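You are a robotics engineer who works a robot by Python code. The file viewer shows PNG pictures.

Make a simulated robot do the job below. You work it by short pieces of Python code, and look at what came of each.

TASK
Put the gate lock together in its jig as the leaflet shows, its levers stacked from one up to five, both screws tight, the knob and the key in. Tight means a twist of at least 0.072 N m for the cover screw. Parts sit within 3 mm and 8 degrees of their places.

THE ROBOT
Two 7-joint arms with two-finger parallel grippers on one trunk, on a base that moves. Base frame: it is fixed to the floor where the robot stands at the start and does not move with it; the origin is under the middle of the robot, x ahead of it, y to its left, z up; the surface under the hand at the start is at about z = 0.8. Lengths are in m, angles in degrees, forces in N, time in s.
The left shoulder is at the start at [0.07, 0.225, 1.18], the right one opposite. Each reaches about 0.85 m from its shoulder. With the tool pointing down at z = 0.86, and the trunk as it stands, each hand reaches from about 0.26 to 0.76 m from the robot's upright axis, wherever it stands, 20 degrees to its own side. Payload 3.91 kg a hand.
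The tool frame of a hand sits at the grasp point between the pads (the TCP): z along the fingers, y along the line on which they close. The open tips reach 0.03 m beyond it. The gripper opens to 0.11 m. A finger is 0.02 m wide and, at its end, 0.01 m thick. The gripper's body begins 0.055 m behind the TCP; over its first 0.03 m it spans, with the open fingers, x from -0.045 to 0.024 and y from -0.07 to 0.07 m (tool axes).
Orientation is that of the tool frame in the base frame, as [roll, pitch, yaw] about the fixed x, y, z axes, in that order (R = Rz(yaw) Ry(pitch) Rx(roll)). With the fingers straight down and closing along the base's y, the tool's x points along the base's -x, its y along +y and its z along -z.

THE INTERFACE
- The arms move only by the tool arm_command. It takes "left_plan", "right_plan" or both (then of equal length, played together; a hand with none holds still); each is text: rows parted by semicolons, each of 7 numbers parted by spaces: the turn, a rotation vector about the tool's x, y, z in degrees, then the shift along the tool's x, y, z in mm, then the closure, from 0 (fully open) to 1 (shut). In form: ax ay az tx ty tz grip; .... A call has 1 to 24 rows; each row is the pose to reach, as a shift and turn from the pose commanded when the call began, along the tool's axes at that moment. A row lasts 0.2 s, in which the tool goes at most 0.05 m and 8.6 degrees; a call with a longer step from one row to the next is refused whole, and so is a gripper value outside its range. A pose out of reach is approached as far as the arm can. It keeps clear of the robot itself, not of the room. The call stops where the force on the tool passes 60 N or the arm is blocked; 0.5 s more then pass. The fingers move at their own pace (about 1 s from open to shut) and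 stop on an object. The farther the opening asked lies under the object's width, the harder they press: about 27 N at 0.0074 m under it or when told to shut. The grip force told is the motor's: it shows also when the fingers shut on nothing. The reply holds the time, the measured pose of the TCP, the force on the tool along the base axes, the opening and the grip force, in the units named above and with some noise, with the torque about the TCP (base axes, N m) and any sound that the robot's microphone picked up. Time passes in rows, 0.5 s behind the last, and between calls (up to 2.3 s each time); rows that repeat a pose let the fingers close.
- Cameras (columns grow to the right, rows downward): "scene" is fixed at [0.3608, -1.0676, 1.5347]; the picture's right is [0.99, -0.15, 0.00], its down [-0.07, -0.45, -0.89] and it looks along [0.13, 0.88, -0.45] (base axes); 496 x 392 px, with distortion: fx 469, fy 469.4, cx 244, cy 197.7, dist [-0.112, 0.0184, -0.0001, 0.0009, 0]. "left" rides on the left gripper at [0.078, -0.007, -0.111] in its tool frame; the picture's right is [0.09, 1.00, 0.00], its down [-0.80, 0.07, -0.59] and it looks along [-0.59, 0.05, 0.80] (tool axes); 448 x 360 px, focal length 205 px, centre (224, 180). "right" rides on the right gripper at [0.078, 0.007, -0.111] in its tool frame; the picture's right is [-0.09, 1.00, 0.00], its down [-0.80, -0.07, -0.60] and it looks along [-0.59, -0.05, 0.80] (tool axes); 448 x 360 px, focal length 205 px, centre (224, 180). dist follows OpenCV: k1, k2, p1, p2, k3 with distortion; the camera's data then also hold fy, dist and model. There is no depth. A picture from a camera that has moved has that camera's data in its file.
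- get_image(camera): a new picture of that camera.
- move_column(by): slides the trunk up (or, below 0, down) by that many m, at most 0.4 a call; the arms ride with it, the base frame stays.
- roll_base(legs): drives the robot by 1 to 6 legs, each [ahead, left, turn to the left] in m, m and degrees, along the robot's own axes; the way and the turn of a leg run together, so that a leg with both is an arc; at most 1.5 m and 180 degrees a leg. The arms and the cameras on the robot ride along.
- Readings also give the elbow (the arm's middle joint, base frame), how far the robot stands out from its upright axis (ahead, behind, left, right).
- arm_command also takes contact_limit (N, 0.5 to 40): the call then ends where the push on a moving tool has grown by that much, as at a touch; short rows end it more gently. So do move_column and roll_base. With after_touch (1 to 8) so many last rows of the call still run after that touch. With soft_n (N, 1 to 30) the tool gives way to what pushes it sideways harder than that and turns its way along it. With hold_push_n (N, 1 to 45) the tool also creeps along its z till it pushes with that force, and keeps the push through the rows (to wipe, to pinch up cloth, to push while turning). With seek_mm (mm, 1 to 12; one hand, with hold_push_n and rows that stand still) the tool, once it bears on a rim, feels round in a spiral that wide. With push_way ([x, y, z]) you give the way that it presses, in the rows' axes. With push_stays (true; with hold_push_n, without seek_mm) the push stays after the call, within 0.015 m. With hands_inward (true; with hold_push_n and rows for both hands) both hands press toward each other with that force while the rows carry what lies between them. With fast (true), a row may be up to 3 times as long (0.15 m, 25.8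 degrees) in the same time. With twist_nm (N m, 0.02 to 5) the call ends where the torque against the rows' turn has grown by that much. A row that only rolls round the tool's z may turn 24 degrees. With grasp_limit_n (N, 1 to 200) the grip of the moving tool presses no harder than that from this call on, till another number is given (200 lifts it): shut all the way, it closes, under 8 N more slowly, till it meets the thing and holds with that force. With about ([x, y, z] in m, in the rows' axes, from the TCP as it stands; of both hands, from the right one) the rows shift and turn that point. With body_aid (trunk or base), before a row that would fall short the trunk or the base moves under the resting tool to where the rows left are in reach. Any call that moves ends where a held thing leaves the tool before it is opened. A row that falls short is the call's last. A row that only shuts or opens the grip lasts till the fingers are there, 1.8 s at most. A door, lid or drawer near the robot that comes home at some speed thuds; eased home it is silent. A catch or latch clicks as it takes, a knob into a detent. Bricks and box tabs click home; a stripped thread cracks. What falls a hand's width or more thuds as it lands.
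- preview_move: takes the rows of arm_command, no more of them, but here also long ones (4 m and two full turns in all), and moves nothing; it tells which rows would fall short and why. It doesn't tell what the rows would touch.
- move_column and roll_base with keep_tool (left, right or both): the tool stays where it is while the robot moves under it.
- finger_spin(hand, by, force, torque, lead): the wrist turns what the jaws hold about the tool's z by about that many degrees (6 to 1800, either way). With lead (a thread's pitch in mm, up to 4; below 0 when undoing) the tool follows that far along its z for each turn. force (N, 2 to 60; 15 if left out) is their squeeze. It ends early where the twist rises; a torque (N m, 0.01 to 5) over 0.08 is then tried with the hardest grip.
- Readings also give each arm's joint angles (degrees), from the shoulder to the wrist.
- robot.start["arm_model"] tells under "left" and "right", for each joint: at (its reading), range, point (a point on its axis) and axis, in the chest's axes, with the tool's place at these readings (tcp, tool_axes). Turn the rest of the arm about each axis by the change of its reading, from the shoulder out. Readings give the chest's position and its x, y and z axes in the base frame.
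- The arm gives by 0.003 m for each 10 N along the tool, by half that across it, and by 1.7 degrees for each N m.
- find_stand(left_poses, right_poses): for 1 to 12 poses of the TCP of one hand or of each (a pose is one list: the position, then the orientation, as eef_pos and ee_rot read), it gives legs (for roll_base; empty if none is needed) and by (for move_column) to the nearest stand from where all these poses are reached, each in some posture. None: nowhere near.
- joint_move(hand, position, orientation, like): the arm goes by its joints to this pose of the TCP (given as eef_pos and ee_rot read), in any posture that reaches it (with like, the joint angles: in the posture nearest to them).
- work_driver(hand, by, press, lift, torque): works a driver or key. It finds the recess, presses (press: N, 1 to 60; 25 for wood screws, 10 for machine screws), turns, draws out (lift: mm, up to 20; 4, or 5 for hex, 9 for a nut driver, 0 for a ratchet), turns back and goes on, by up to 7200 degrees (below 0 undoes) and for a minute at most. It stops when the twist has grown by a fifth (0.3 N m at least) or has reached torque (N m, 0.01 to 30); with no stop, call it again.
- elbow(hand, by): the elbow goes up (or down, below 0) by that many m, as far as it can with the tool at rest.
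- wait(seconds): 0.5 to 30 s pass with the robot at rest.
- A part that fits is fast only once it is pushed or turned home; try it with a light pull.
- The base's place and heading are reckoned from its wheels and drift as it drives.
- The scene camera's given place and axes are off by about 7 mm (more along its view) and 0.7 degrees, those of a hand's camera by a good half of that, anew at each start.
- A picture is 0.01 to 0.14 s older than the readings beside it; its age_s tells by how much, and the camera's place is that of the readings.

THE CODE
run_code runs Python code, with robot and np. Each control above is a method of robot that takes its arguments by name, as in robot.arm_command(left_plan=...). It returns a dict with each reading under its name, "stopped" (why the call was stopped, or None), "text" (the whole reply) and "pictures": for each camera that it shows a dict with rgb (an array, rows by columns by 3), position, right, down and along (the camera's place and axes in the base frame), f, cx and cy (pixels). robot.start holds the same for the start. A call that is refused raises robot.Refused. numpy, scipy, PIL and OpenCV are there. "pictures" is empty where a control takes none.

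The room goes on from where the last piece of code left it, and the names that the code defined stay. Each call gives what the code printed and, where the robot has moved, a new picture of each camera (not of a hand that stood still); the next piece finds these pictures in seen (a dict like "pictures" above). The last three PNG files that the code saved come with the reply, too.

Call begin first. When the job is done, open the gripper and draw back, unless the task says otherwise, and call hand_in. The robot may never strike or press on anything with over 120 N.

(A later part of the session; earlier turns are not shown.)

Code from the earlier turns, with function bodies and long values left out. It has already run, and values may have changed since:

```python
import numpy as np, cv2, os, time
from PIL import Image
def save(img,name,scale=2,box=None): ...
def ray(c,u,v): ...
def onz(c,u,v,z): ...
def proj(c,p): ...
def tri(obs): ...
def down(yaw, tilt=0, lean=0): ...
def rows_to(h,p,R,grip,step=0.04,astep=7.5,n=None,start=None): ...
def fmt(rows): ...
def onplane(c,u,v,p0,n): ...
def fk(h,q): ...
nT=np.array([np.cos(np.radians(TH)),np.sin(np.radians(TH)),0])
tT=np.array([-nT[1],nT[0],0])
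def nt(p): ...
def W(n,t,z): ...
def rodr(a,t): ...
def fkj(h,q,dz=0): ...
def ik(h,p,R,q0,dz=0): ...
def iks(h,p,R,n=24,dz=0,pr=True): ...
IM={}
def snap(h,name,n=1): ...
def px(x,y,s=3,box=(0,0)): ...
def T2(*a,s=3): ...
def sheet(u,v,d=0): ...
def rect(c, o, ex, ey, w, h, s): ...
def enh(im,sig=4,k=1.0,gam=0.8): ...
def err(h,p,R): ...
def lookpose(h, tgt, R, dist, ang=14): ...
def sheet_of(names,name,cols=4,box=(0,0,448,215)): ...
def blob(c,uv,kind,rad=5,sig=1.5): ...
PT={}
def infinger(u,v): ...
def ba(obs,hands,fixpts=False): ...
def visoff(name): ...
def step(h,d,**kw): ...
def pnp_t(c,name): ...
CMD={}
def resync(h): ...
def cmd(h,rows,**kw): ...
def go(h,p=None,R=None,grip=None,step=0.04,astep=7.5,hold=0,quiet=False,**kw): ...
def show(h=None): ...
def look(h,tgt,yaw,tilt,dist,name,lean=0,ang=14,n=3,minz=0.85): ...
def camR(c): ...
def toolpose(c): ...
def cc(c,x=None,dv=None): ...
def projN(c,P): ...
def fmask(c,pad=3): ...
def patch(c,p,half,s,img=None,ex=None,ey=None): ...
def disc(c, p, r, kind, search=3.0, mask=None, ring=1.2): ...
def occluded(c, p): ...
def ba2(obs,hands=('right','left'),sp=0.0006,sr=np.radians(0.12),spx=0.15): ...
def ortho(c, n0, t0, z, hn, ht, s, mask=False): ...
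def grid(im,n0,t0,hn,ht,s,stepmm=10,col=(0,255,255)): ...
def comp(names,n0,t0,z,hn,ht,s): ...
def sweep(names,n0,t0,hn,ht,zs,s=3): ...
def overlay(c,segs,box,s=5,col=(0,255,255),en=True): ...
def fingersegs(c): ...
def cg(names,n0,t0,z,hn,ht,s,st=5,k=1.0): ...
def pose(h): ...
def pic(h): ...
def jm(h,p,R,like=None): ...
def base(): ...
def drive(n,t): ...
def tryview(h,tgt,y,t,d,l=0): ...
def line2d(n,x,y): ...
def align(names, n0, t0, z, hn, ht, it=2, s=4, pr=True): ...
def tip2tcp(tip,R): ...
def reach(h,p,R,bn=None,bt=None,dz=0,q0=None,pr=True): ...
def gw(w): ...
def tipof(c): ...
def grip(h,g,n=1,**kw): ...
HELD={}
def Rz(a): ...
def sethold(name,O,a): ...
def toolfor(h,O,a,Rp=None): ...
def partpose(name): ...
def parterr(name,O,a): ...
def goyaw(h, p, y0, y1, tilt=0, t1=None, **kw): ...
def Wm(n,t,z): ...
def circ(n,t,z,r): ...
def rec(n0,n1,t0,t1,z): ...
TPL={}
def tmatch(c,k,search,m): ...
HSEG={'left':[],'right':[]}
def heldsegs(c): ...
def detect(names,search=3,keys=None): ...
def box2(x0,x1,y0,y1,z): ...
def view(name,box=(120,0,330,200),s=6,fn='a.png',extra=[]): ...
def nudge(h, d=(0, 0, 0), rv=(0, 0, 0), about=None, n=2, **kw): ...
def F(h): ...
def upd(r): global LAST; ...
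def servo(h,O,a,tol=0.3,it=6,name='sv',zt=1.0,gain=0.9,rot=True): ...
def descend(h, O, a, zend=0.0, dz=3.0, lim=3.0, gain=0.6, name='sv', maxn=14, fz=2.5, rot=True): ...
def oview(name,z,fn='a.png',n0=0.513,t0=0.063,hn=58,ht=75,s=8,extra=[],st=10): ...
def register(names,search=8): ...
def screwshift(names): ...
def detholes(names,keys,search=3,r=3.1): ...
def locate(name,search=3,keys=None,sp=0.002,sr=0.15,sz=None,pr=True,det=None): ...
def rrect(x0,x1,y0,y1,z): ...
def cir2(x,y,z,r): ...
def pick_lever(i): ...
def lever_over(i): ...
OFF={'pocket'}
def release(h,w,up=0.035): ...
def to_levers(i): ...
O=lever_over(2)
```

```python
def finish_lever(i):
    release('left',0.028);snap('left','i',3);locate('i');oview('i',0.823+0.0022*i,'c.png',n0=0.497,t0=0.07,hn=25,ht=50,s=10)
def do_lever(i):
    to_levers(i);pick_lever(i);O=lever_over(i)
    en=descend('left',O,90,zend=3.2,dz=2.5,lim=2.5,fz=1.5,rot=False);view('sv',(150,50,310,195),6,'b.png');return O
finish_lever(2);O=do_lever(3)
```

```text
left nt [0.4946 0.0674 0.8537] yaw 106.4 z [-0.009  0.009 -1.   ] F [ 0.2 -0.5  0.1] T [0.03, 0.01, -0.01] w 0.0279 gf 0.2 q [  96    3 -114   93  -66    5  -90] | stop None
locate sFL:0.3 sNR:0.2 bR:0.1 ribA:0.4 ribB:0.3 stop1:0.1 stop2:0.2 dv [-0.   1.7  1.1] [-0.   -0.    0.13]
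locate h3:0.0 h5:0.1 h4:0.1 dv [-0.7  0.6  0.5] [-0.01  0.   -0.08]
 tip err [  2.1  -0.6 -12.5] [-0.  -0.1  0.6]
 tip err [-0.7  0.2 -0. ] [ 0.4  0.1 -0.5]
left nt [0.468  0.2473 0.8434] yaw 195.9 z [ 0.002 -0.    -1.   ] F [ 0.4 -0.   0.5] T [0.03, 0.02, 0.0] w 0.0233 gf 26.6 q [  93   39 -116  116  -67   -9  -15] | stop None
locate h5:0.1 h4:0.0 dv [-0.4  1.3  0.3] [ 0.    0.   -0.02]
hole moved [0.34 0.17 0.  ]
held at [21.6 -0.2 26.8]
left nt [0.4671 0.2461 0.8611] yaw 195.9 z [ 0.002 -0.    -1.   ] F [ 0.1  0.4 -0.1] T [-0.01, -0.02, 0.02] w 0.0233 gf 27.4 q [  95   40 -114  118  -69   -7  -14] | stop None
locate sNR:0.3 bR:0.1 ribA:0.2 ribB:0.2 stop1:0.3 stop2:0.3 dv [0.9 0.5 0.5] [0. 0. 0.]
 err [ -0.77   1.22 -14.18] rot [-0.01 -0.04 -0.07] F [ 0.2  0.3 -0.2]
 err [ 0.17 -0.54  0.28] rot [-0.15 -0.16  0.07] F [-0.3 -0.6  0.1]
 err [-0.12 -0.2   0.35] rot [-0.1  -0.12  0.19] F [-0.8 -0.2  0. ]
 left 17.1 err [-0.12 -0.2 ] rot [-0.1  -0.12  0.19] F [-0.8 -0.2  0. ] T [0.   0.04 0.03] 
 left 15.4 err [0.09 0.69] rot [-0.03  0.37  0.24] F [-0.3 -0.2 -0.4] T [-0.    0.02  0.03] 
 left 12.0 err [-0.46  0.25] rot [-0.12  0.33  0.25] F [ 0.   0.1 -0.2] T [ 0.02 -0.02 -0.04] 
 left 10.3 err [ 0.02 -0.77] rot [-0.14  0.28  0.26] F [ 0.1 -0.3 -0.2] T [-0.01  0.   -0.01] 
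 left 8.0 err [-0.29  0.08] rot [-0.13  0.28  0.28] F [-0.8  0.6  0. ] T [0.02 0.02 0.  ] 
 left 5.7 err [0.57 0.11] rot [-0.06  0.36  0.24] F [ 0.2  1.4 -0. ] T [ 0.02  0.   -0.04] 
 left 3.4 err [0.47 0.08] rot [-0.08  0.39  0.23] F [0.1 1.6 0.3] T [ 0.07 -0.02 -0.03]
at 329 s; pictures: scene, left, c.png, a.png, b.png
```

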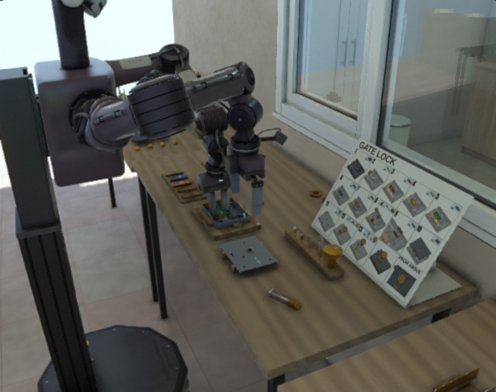

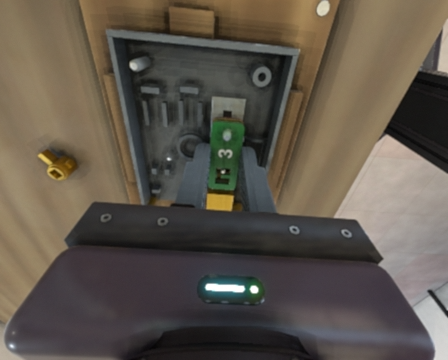

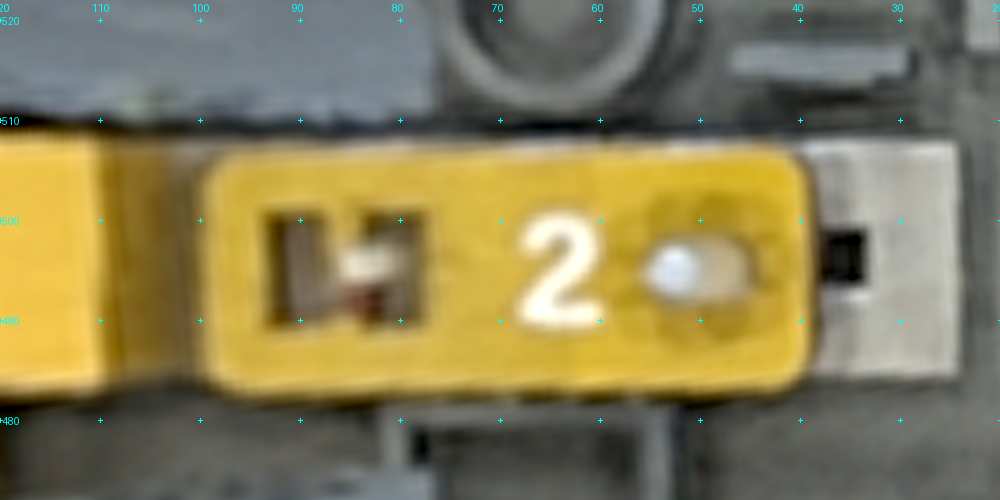

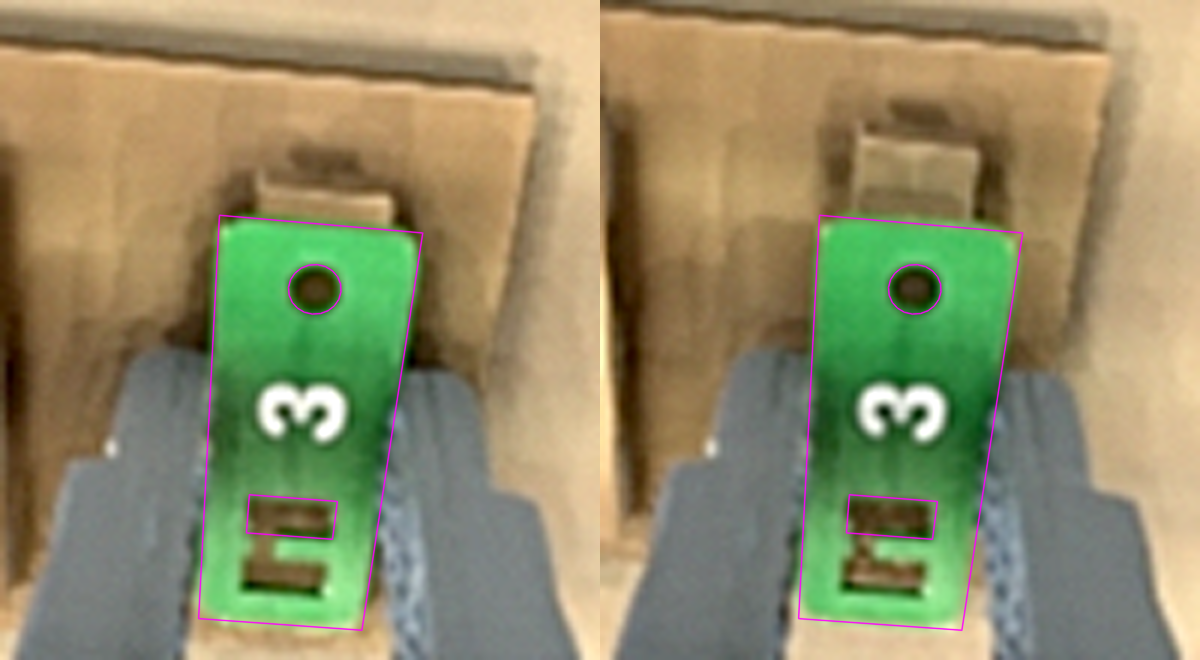

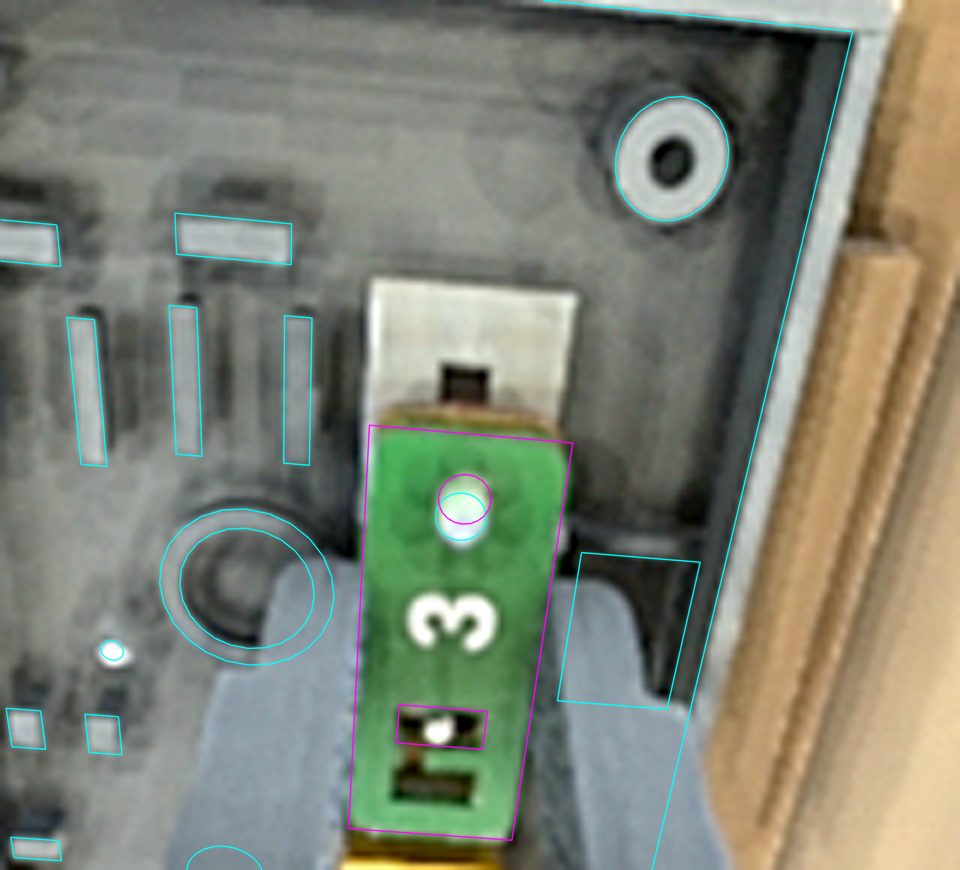

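```python
finish_lever(3);O=do_lever(4)
```

```text
left nt [0.4944 0.068  0.8583] yaw 105.6 z [ 0.005 -0.002 -1.   ] F [-1.2 -0.1  0.2] T [0.02, 0.0, -0.02] w 0.0285 gf 0.1 q [  98    3 -116   95  -63    6  -89] | stop None
locate sFL:0.4 sNR:0.3 bR:0.2 ribA:0.3 ribB:0.2 stop1:0.2 stop2:0.3 dv [-0.   0.8  0.3] [-0.   -0.    0.13]
locate h5:0.2 h4:0.2 dv [-0.3 -1.5  0.4] [-0.03 -0.01 -0.16]
 tip err [ -1.1   4.1 -12. ] [-0.1 -0.1  0.1]
 tip err [ 1.1 -0.6 -0.6] [-0.   0.2  0.2]
 tip err [ 0.1 -1.1  0.6] [0.3 0.4 0. ]
 tip err [-0.6 -0.1  0.4] [-0.1  0.2 -0.6]
left nt [0.4679 0.3986 0.8428] yaw 196.3 z [-0.002  0.003 -1.   ] F [-0.4 -0.5  0.5] T [0.0, 0.04, 0.02] w 0.0232 gf 27.1 q [  98   66 -123  116  -66   -8  -42] | stop None
locate h5:0.0 dv [ 0.5 -1.1  0.1] [-0.   -0.    0.01]
hole moved [0.08 1.23 0.  ]
held at [21.3 -0.3 26.5]
left nt [0.4692 0.3984 0.862 ] yaw 196.3 z [-0.002  0.002 -1.   ] F [0.1 0.5 0.3] T [0.03, 0.04, 0.01] w 0.0232 gf 27.4 q [ 100   67 -121  118  -69   -6  -41] | stop None
locate sFL:1.4 bR:0.1 ribA:0.3 ribB:0.4 stop1:0.2 stop2:0.1 dv [0.2 0.5 0.9] [ 0.   -0.01  0.42]
 err [  1.52  -1.96 -16.01] rot [-0.09  0.06 -0.2 ] F [-0.4 -0.6 -0.5]
 err [-0.54  0.05  0.28] rot [-0.14 -0.06  0.21] F [ 0.8 -0.3 -0.6]
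 err [-0.44  1.24  0.54] rot [-0.11  0.04  0.23] F [-0.2 -0.  -0.6]
 err [-0.29  0.52 -0.65] rot [ 0.44 -0.12 -0.26] F [-0.3  0.2 -0.5]
 err [-0.72  0.05 -0.26] rot [-0.16  0.02  0.14] F [-0.9 -0.9  0. ]
 err [0.42 0.18 0.16] rot [-0.16 -0.    0.08] F [-1.2 -0.1 -0.1]
 left 15.0 err [0.42 0.18] rot [-0.16 -0.    0.08] F [-1.2 -0.1 -0.1] T [ 0.02  0.   -0.01] 
 left 12.2 err [0.68 0.79] rot [-0.18  0.03  0.09] F [-0.3  0.1 -0. ] T [ 0.03 -0.02 -0.01] 
 left 10.3 err [0.07 0.48] rot [-0.15  0.02  0.04] F [-0.6 -0.1 -0.1] T [ 0.04  0.02 -0.01] 
 left 7.3 err [-0.32  0.02] rot [-0.22 -0.    0.07] F [-0.2  0.4 -0.4] T [ 0.03 -0.02  0.  ] 
 left 5.7 err [-0.25  0.16] rot [-0.23  0.02  0.02] F [ 0.2  1.2 -0.7] T [0.04 0.03 0.  ] 
 left 3.2 err [-0.26  0.11] rot [-0.24  0.03 -0.  ] F [0.  1.1 0.5] T [ 0.05 -0.    0.05]
at 353 s; pictures: scene, c.png, a.png, b.png
```

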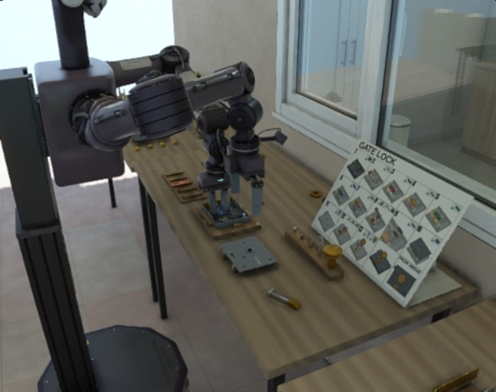

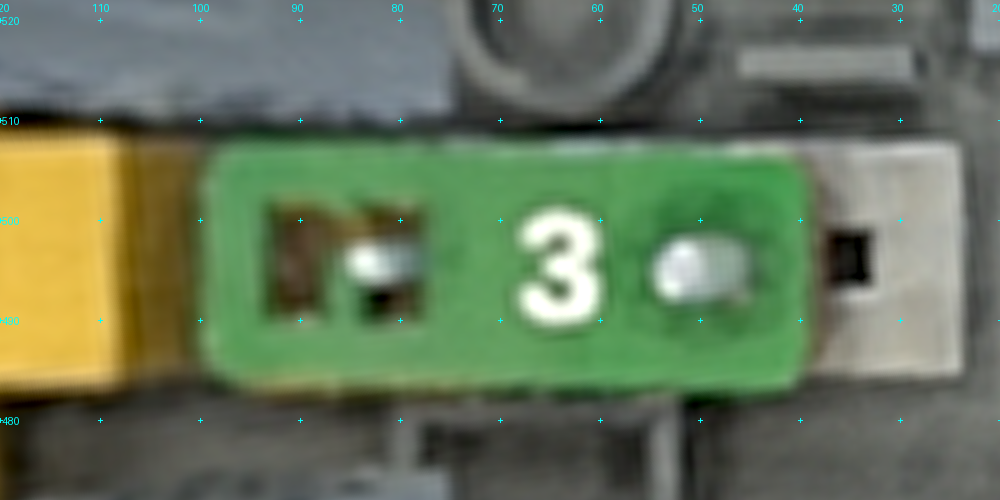

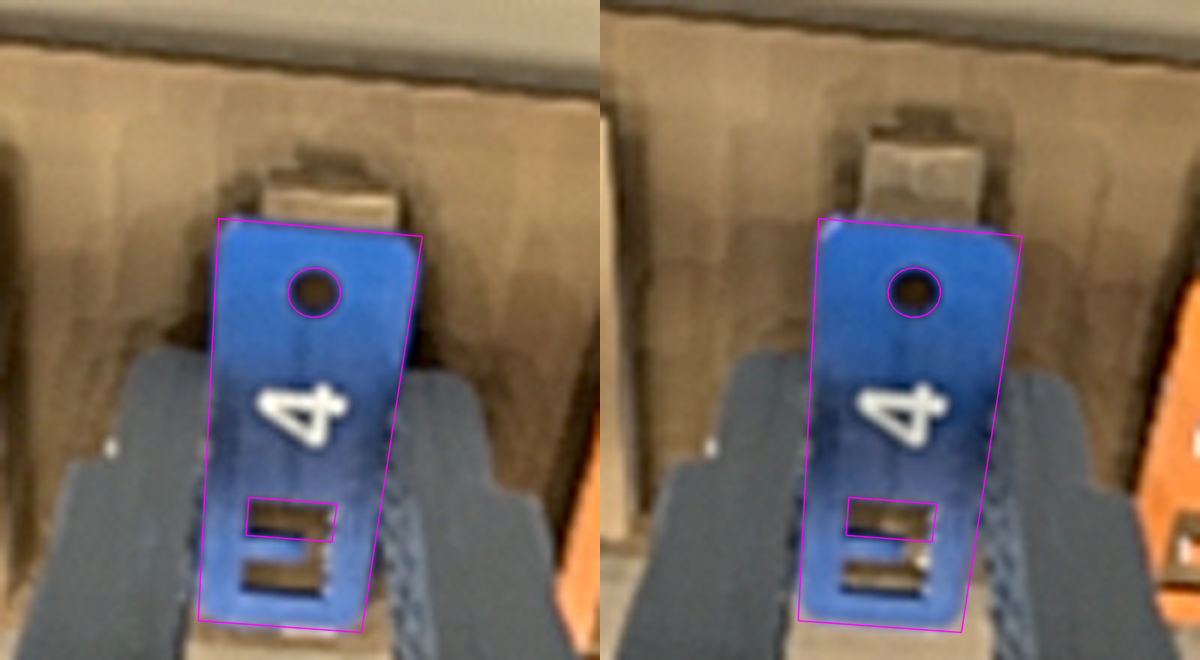

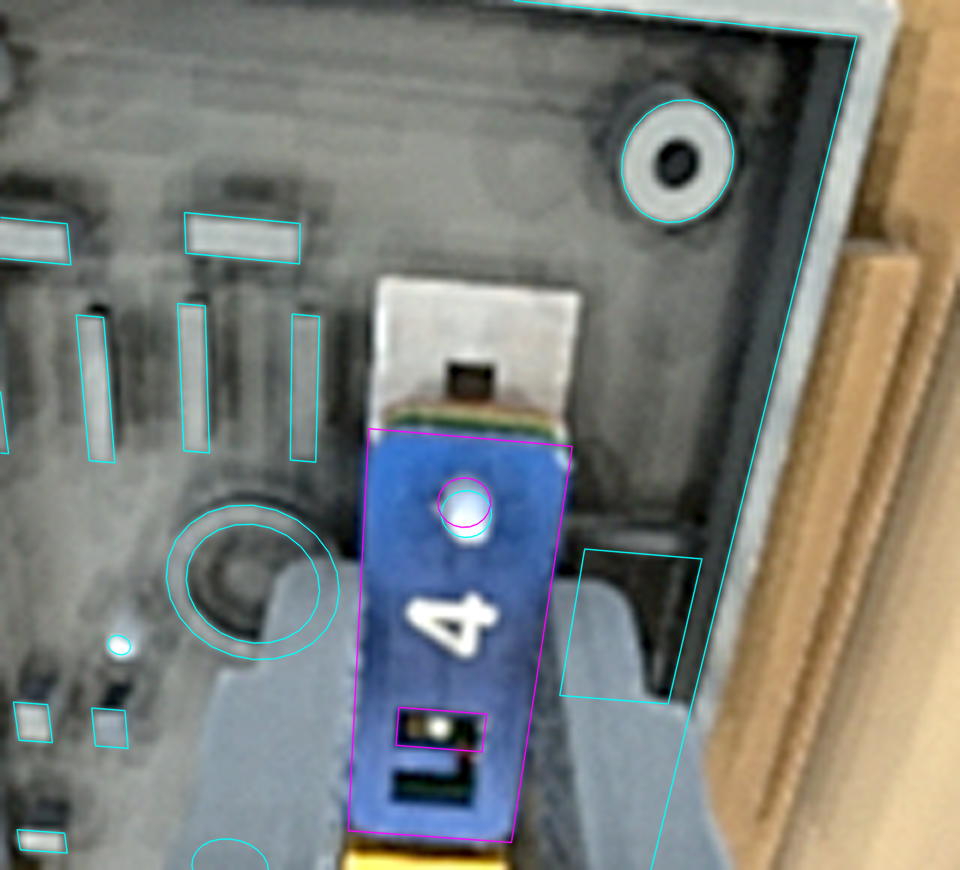

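```python
finish_lever(4);O=do_lever(5)
```

```text
left nt [0.4959 0.0667 0.86  ] yaw 105.9 z [ 0.004  0.005 -1.   ] F [0.4 0.3 0.8] T [0.01, -0.01, -0.03] w 0.0283 gf 0.0 q [  97    3 -115   94  -65    5  -89] | stop None
locate sFL:0.2 sNR:0.2 bR:0.1 ribA:0.1 ribB:0.2 stop1:0.1 stop2:0.4 dv [-0.3  0.9  0.6] [-0.   -0.    0.07]
locate h5:0.0 dv [ 0.7  0.  -0.1] [ 0. -0. -0.]
 tip err [ -2.3   1.6 -13.9] [0.4 0.2 0.3]
 tip err [ 0.7 -1.8  1.3] [0.  0.1 0.2]
 tip err [ 0.3 -0.6 -0. ] [ 0.4 -0.9  1.3]
 tip err [0.2 0.5 0.6] [-0.1 -0.1  0.6]
left nt [0.4581 0.346  0.842 ] yaw 196.0 z [ 0.002  0.003 -1.   ] F [0.2 0.3 0.2] T [0.02, 0.0, -0.04] w 0.023 gf 27.2 q [  96   59 -120  120  -67  -10  -31] | stop None
hole moved [0.1  0.25 0.  ]
held at [22.3 -0.4 25.5]
left nt [0.46   0.3454 0.8624] yaw 196.0 z [ 0.002  0.003 -1.   ] F [0.2 0.9 0.7] T [0.0, -0.02, -0.01] w 0.023 gf 27.1 q [  98   60 -118  122  -70   -8  -30] | stop None
locate sNR:0.2 bR:0.1 ribA:0.2 ribB:0.1 stop1:0.1 stop2:0.3 dv [-0.2  1.3  0.5] [ 0.01 -0.01  0.  ]
 err [ -1.75   0.13 -15.59] rot [ 0.08  0.17 -0.12] F [-0.   0.3  0.9]
 err [-0.31 -0.28  0.54] rot [ 0.12  0.2  -0.25] F [-0.3  0.7 -0.9]
 err [0.39 0.1  0.66] rot [-0.06 -0.4   0.19] F [-0.1 -0.2  0.6]
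 err [ 0.25  0.43 -0.41] rot [0.02 0.11 0.22] F [ 0.2 -0.2 -0.5]
 err [ 0.62 -0.67 -0.32] rot [ 0.05  0.06 -0.1 ] F [-0.4 -0.5 -0.3]
 err [-0.41  0.19 -0.81] rot [-0.06 -0.   -0.3 ] F [-0.6  0.9 -0.7]
 left 13.8 err [-0.42  0.17] rot [-0.06 -0.   -0.3 ] F [-0.6  0.9 -0.7] T [-0.01  0.01 -0.02] 
 left 11.2 err [-0.45  0.34] rot [-0.06  0.04 -0.22] F [-0.   0.4 -0.1] T [-0.   -0.01  0.01] 
 left 9.4 err [ 0.22 -0.52] rot [-0.03  0.07 -0.24] F [-0.4  0.1 -0.7] T [-0.   -0.01 -0.01] 
 left 7.1 err [ 0.19 -0.03] rot [ 0.01 -0.   -0.29] F [-0.2  0.2 -0.1] T [-0.   -0.01 -0.03] 
 left 4.7 err [-0.25 -0.34] rot [-0.05  0.01 -0.27] F [ 0.4 -0.4  0. ] T [-0.02 -0.02  0.05] 
 left 3.2 err [-0.12 -0.02] rot [ 0.02  0.03 -0.29] F [-1.2  0.1  0.2] T [ 0.02 -0.01 -0.02] stopped in row 2 (left hand): the force on the tool changed by as much as was asked; the commanded pose now lies on the row's line, as far along as the tool got
at 375 s; pictures: scene, c.png, a.png, b.png
```

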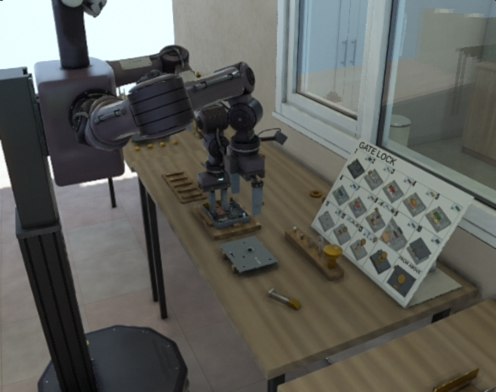

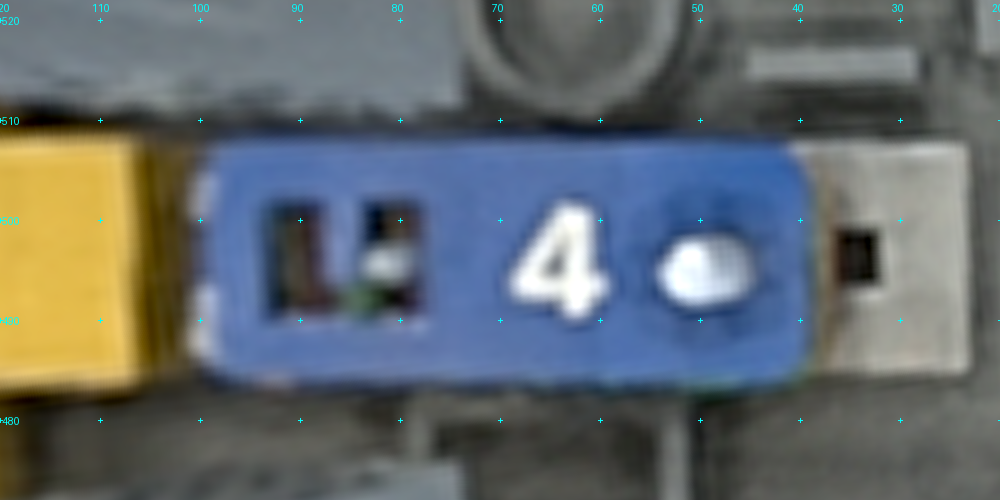

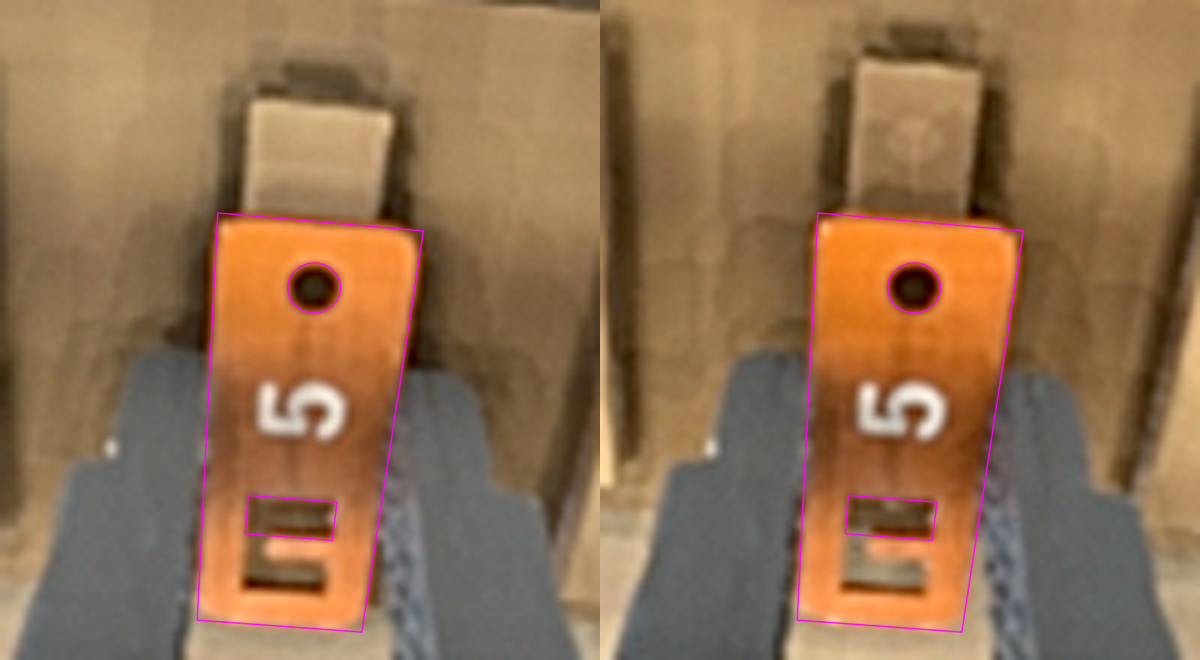

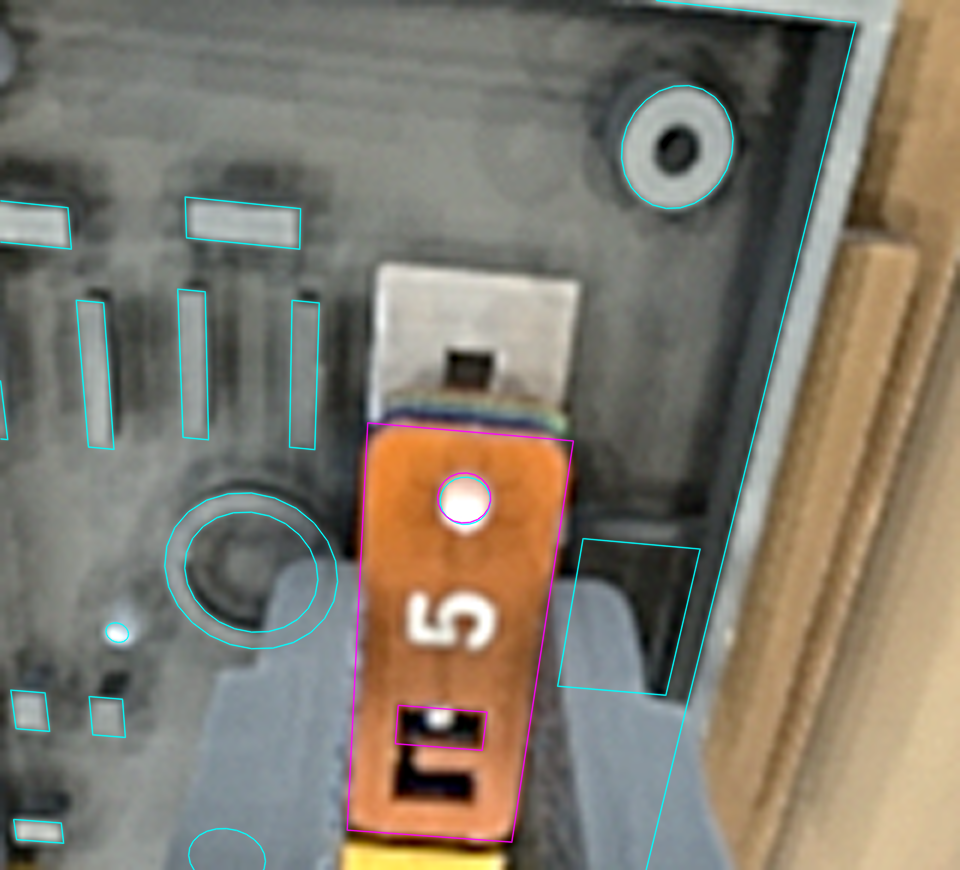

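```python
finish_lever(5);HELD.pop('left',None)
go('left',CMD['left'][0]+[0,0,0.02],grip=gw(0.09),quiet=True)
V=[]
for i,v in enumerate([(150,-5,0.21),(196,8,0.22),(196,-25,0.22),(240,-5,0.21)]):
    look('left',W(0.503,0.07,0.83),*v,'j%d'%i);locate('j%d'%i);V.append('j%d'%i)
zs=np.arange(0.815,0.845,0.0005)
print('top lever',sweep(V,0.4957,0.064,8,6,zs),sweep(V,0.4957,0.090,8,6,zs))
print(nt(onz(cc('cl9'),77,47,0.81)))
FO=onz(cc('cl9'),77,47,0.81);FV=[]
for i,v in enumerate([(240,-10,0.19),(196,-14,0.19),(196,10,0.2),(150,-14,0.19),(106,-10,0.19),(196,-35,0.21)]):
    look('left',FO,*v,'f%d'%i,minz=0.838);FV.append('f%d'%i)
def crop(n,p,r=25,s=8):
    c=cc(n);u,v=projN(c,p).round().astype(int);u=np.clip(u,r,448-r);v=np.clip(v,r,360-r);return overlay(c,[],(u-r,v-r,u+r,v+r),s)
Image.fromarray(np.vstack([np.hstack([crop(n,FO) for n in FV[i:i+3]]) for i in(0,3)])).save('a.png')
Image.fromarray(cg(V,0.497,0.07,0.834,25,50,10)).save('b.png')
```

```text
left nt [0.4946 0.069  0.861 ] yaw 106.2 z [ 0.003  0.    -1.   ] F [-1.  -0.3 -0.2] T [-0.01, 0.01, 0.0] w 0.0281 gf 0.0 q [  97    4 -115   95  -65    5  -89] | stop None
locate sFL:0.4 sNR:0.3 bR:0.1 ribA:0.2 ribB:0.2 stop1:0.2 stop2:0.7 dv [-0.3  0.   0.3] [-0.02  0.01  0.08]
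locate sFL:0.2 sNR:0.3 sNL:0.2 bL:0.1 bR:0.1 ring:0.1 ribA:0.2 ribB:0.1 stop2:0.4 g1:0.3 g0:0.2 dv [0.6 0.3 0.6] [-0.01 -0.    0.15]
locate sFR:0.2 sNL:0.0 bL:0.0 bR:0.0 ring:0.0 ribA:0.2 ribB:0.2 stop1:0.3 stop2:0.1 g1:0.3 g0:0.3 dv [ 1.2  0.6 -0. ] [ 0.01 -0.01  0.15]
locate sFL:0.3 sFR:0.1 bL:0.1 bR:0.1 ribA:0.3 ribB:0.3 stop1:0.2 stop2:0.1 g1:0.1 g0:0.2 dv [ 1.1  0.8 -0.6] [-0.02 -0.01  0.06]
locate sFR:0.2 sNR:0.1 sNL:0.1 bL:0.4 bR:0.2 ring:0.2 ribA:0.1 ribB:0.6 stop1:0.0 stop2:0.0 g1:0.7 g0:0.3 dv [0.6 0.8 0.5] [0.   0.   0.16]
top lever (np.float64(0.8345), np.float32(0.99)) (np.float64(0.8335), np.float32(0.92))
[0.6489 0.1005 0.81  ]
at 398 s; pictures: scene, left, c.png, a.png, b.png
```

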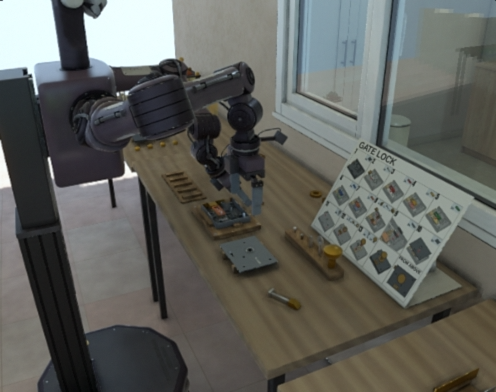

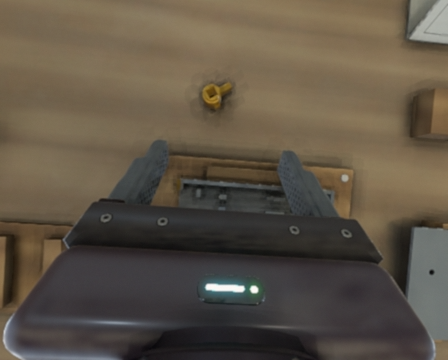

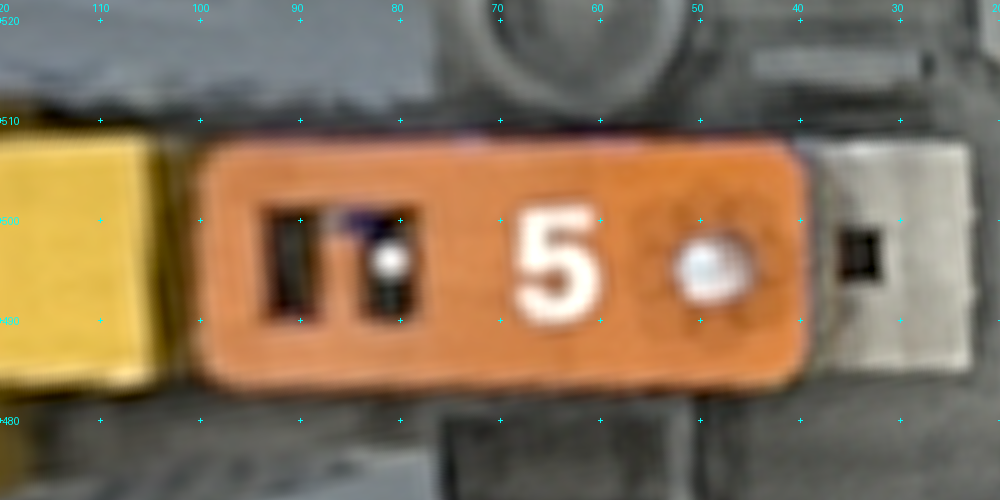

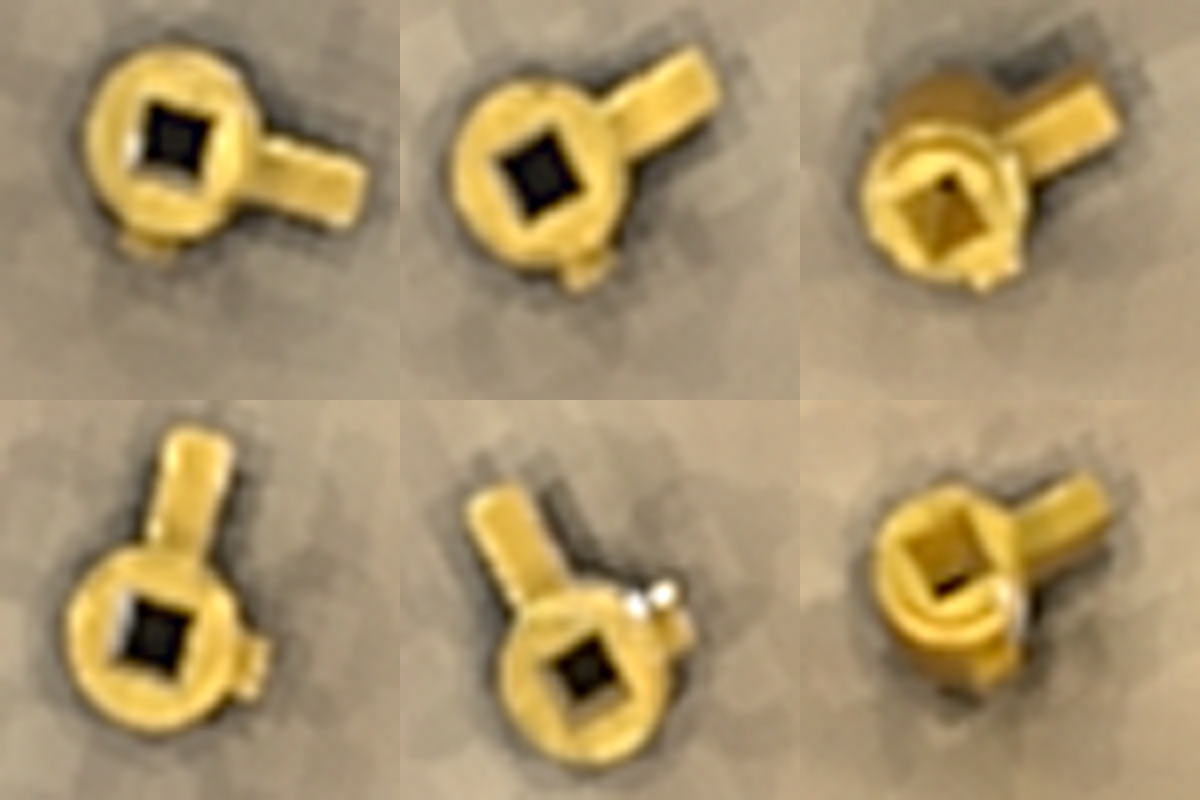

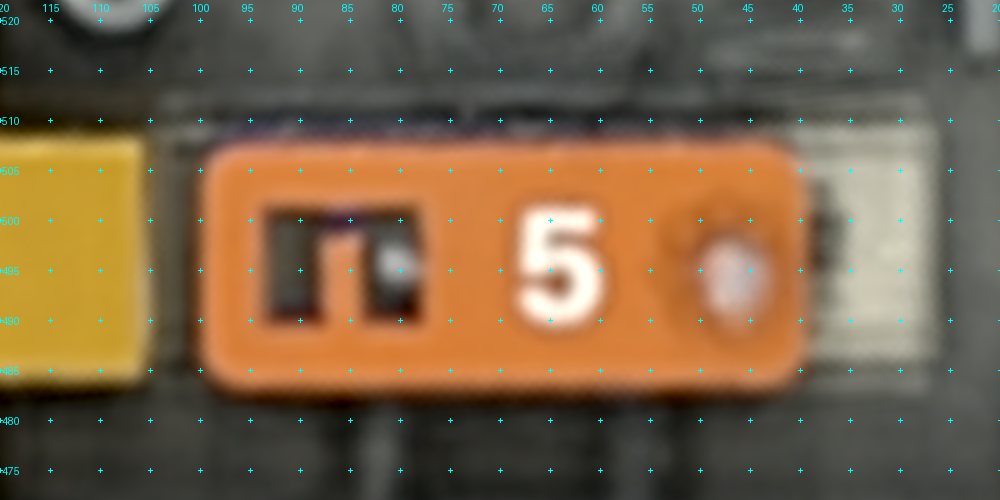

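```python
zs=np.arange(0.798,0.83,0.0005)
FV2=FV+['cl4','cl9','cl10','cr4','cr5','cr8','cr9']
z0=sweep(FV,0.649,0.0995,7,7,zs);print(z0)
align(FV,0.649,0.0995,z0[0],7,7)
print('top',sweep(FV,0.649,0.0995,6,6,zs),'arm',sweep(FV,0.659,0.0845,5,5,zs),'lug',sweep(FV,0.640,0.0935,3.5,3.5,zs))
Image.fromarray(np.hstack([cg(FV,0.652,0.095,z,18,18,12) for z in(z0[0],z0[0]-0.003,z0[0]-0.007)])).save('a.png')
Image.fromarray(np.hstack([crop(n,FO,18,11) for n in('cr9','cl5','cl10')])).save('b.png')
```

```text
(np.float64(0.815), np.float32(0.77))
align [[np.float64(-0.4), np.float64(-0.8)], [np.float64(-0.6), np.float64(-0.2)], [np.float64(1.1), np.float64(0.1)], [np.float64(0.6), np.float64(0.5)], [np.float64(-0.4), np.float64(0.4)], [np.float64(-0.4), np.float64(0.1)]]
top (np.float64(0.815), np.float32(0.88)) arm (np.float64(0.811), np.float32(0.86)) lug (np.float64(0.811), np.float32(0.93))
at 398 s; pictures: a.png, b.png
```

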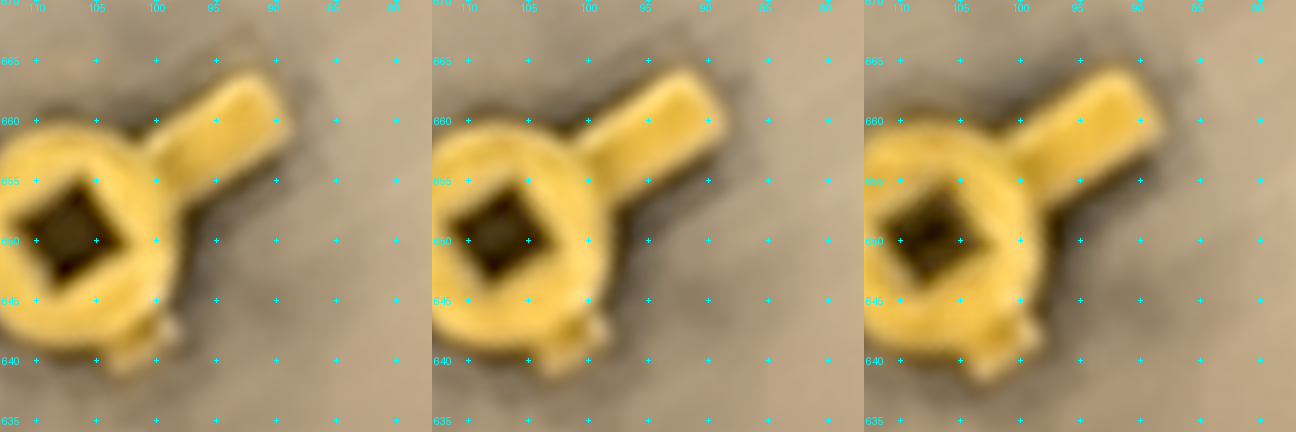

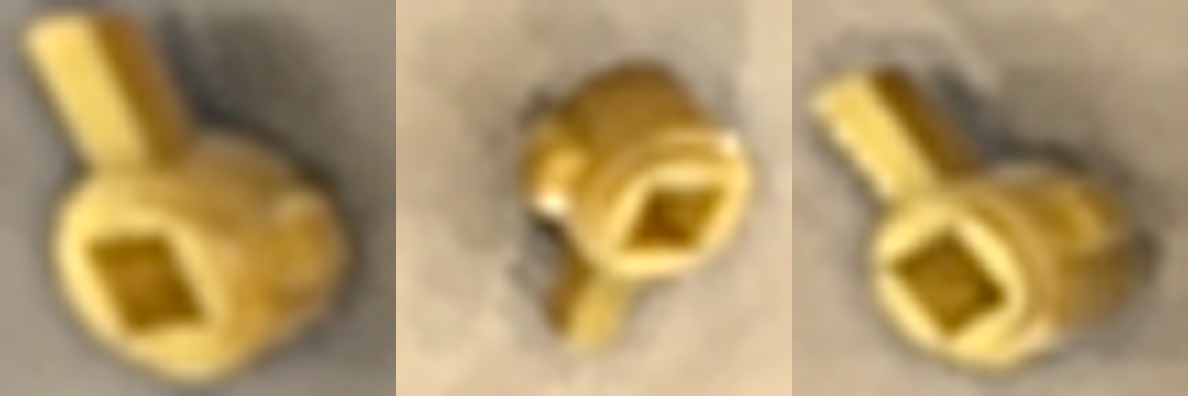

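```python
for n in FV: IM[n]['dv']=np.zeros(6)
z0=sweep(FV,0.6505,0.1073,6.5,6.5,zs);print(z0)
align(FV,0.6505,0.1073,z0[0],6.5,6.5)
print('top',sweep(FV,0.6505,0.1073,6,6,zs),'arm',sweep(FV,0.660,0.0935,5,5,zs),'lug',sweep(FV,0.641,0.101,3.5,3.5,zs))
Image.fromarray(np.hstack([cg(FV,0.652,0.103,z,17,17,13) for z in(z0[0],z0[0]-0.003,z0[0]-0.007)])).save('a.png')
```

```text
(np.float64(0.8175), np.float32(0.86))
align [[np.float64(-0.4), np.float64(-0.6)], [np.float64(-0.6), np.float64(-0.2)], [np.float64(0.2), np.float64(0.2)], [np.float64(0.9), np.float64(0.5)], [np.float64(-0.2), np.float64(0.1)], [np.float64(0.2), np.float64(0.0)]]
top (np.float64(0.8175), np.float32(0.93)) arm (np.float64(0.8125), np.float32(0.85)) lug (np.float64(0.8115), np.float32(0.68))
at 398 s; pictures: a.png
```

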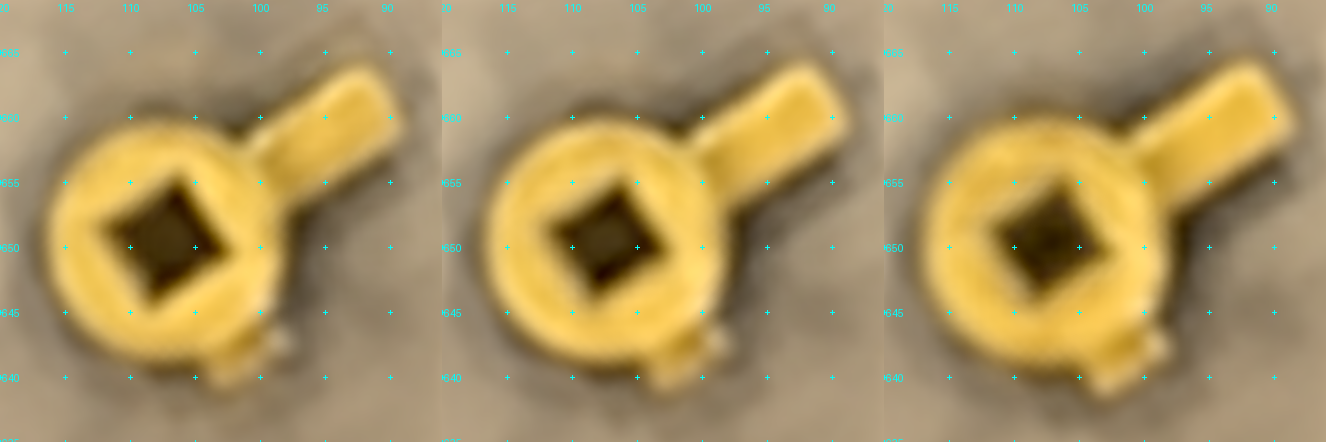

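```python
def hd(a): return nT*np.cos(np.radians(a))+tT*np.sin(np.radians(a))
def addtpl(k,names,n,t,z,hn,ht):
    TPL[k]=((n,t,z,hn,ht),comp(names,n/1000,t/1000,z/1000,hn,ht,4).mean(2).astype(np.float32));PT[k]=Wm(n,t,z);OFF.add(k)
def det_any(names,search=3,keys=None):
    sv=set(OFF);OFF.difference_update(keys);o=detect(names,search,keys);OFF.update(sv);return o
def approach(h,tip,R,w,keys,det=det_any,up=0.045,mid=0.016,lim=4,via=True):
    HSEG[h]=[];HELD.pop(h,None)
    if via: go(h,tip2tcp(tip+[0,0,up],R),R,grip=gw(w),quiet=True)
    go(h,tip2tcp(tip+[0,0,mid],R),R,grip=gw(w),quiet=True,hold=1,step=0.02)
    for j in range(6):
        snap(h,'pl',2);c=locate('pl',4,keys,det=det,sp=0.0015,sz=0.0006,pr=(j<2))
        e=tip-tipof(c);et=c['M'].T@e;print(' tip err',(nt(e)*1000).round(1),F(h))
        if j and abs(et[1])<0.0006 and abs(et[2])<0.0007 and abs(et[0])<0.001: break
        r=nudge(h,e,contact_limit=lim,step=0.006)
        if r['stopped']: print(r['stopped']);snap(h,'pl',2);break
    return IM['pl'].get('dv',np.zeros(6)).copy()
addtpl('fol',FV,650.5,107.4,817.5,6.5,6.5)
Rf=down(196-56.5);tipf=Wm(650.5,107.4,807.7)+hd(-146.5)*0.0011
go('left',W(0.62,0.11,0.91),down(170,0),quiet=True)
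dv=approach('left',tipf,Rf,0.036,['fol'])
grid(enh(ortho('pl',0.652,0.105,0.8175,35,35,12),9),0.652,0.105,35,35,12,5).save('a.png')
```

```text
locate fol:0.1 dv [-1.4 -0.5  0. ] [-0.  0.  0.]
 tip err [  1.6   0.3 -15.3] [-0.5 -0.3  0.4]
locate fol:0.1 dv [-1.6  0.1  0.1] [-0.  0.  0.]
 tip err [ 0.1 -0.4  1.1] [0.4 0.4 0.3]
 tip err [-0.5 -0.4 -0.4] [0.1 0.2 0.7]
 tip err [-0.5 -0.  -0.5] [-0.1  0.9  0.3]
at 404 s; pictures: scene, left, a.png
```

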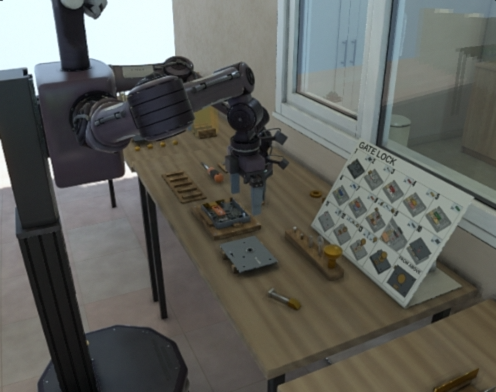

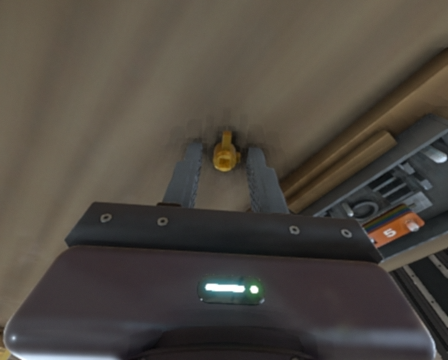

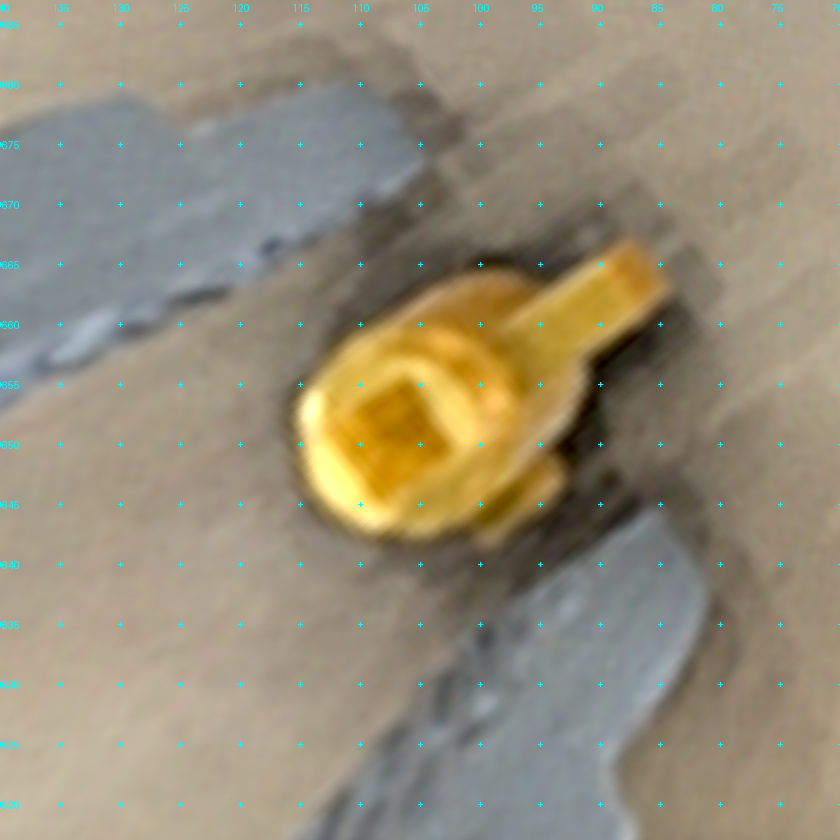

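```python
def toolheading(name):
    xa=cc(name)['M']@[1,0,0];return np.degrees(np.arctan2(xa@tT,xa@nT))
grip('left',1.0,2);snap('left','pl2',3);IM['pl2']['dv']=dv.copy()
go('left',CMD['left'][0]+[0,0,0.02],step=0.007,hold=1);snap('left','pl3',3)
b=det_any(['pl2'],3,['fol']);O=onz(cc('pl2'),*b[0][2],0.8175);print(nt(O),toolheading('pl2'))
sethold('pl2',O,toolheading('pl2'))
HSEG['left']=[box2(-4,4,-4,4,0),cir2(0,0,0,7),cir2(0,0,-17,9),box2(9,20.5,-3,3,-5),box2(-3,3,-11.3,-9,-6)]
Image.fromarray(np.hstack([view(n,(195,115,255,185),11,None) for n in('pl2','pl3')])).save('a.png')
```

```text
left nt [0.6512 0.1066 0.8371] yaw 139.6 z [-0.005 -0.001 -1.   ] F [-0.4 -0.2  0.8] T [0.02, 0.02, 0.02] w 0.02 gf 27.2 q [  93   -3 -123   56  -63   20  -83] | stop None
left nt [0.6525 0.1077 0.8563] yaw 139.7 z [-0.007 -0.002 -1.   ] F [ 0.7  0.1 -0.8] T [0.0, -0.02, 0.0] w 0.02 gf 26.8 q [  95   -2 -122   58  -65   21  -83] | stop None
Traceback (most recent call last):
  File "code69", line 6, in <module>
    b=det_any(['pl2'],3,['fol']);O=onz(cc('pl2'),*b[0][2],0.8175);print(nt(O),toolheading('pl2'))
                                                  ~^^^
IndexError: list index out of range
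at 406 s; pictures: scene, left
```

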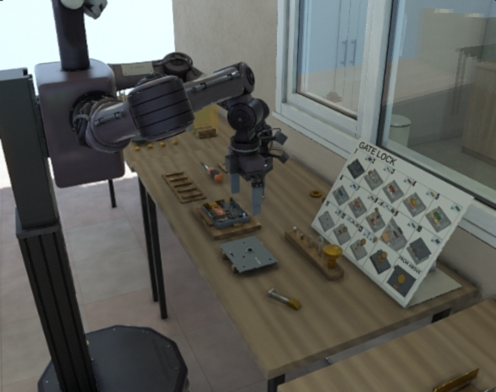

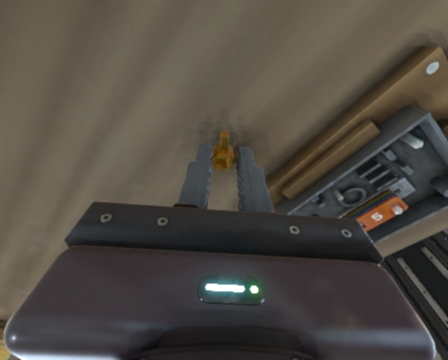

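```python
sethold('pl2',Wm(650.5,107.4,817.5),toolheading('pl2'))
HSEG['left']=[box2(-4,4,-4,4,0),cir2(0,0,0,7),cir2(0,0,-17,9),box2(9,20.5,-3,3,-5),box2(-3,3,-11.3,-9,-6)]
Image.fromarray(np.hstack([view(n,(195,115,255,185),11,None) for n in('pl2','pl3')])).save('a.png')
Image.fromarray(np.hstack([overlay(n,[],(195,115,255,185),11) for n in('pl2','pl3')])).save('b.png')
```

```text
held at [-0.8 -0.7 20.6]
at 406 s; pictures: a.png, b.png
```

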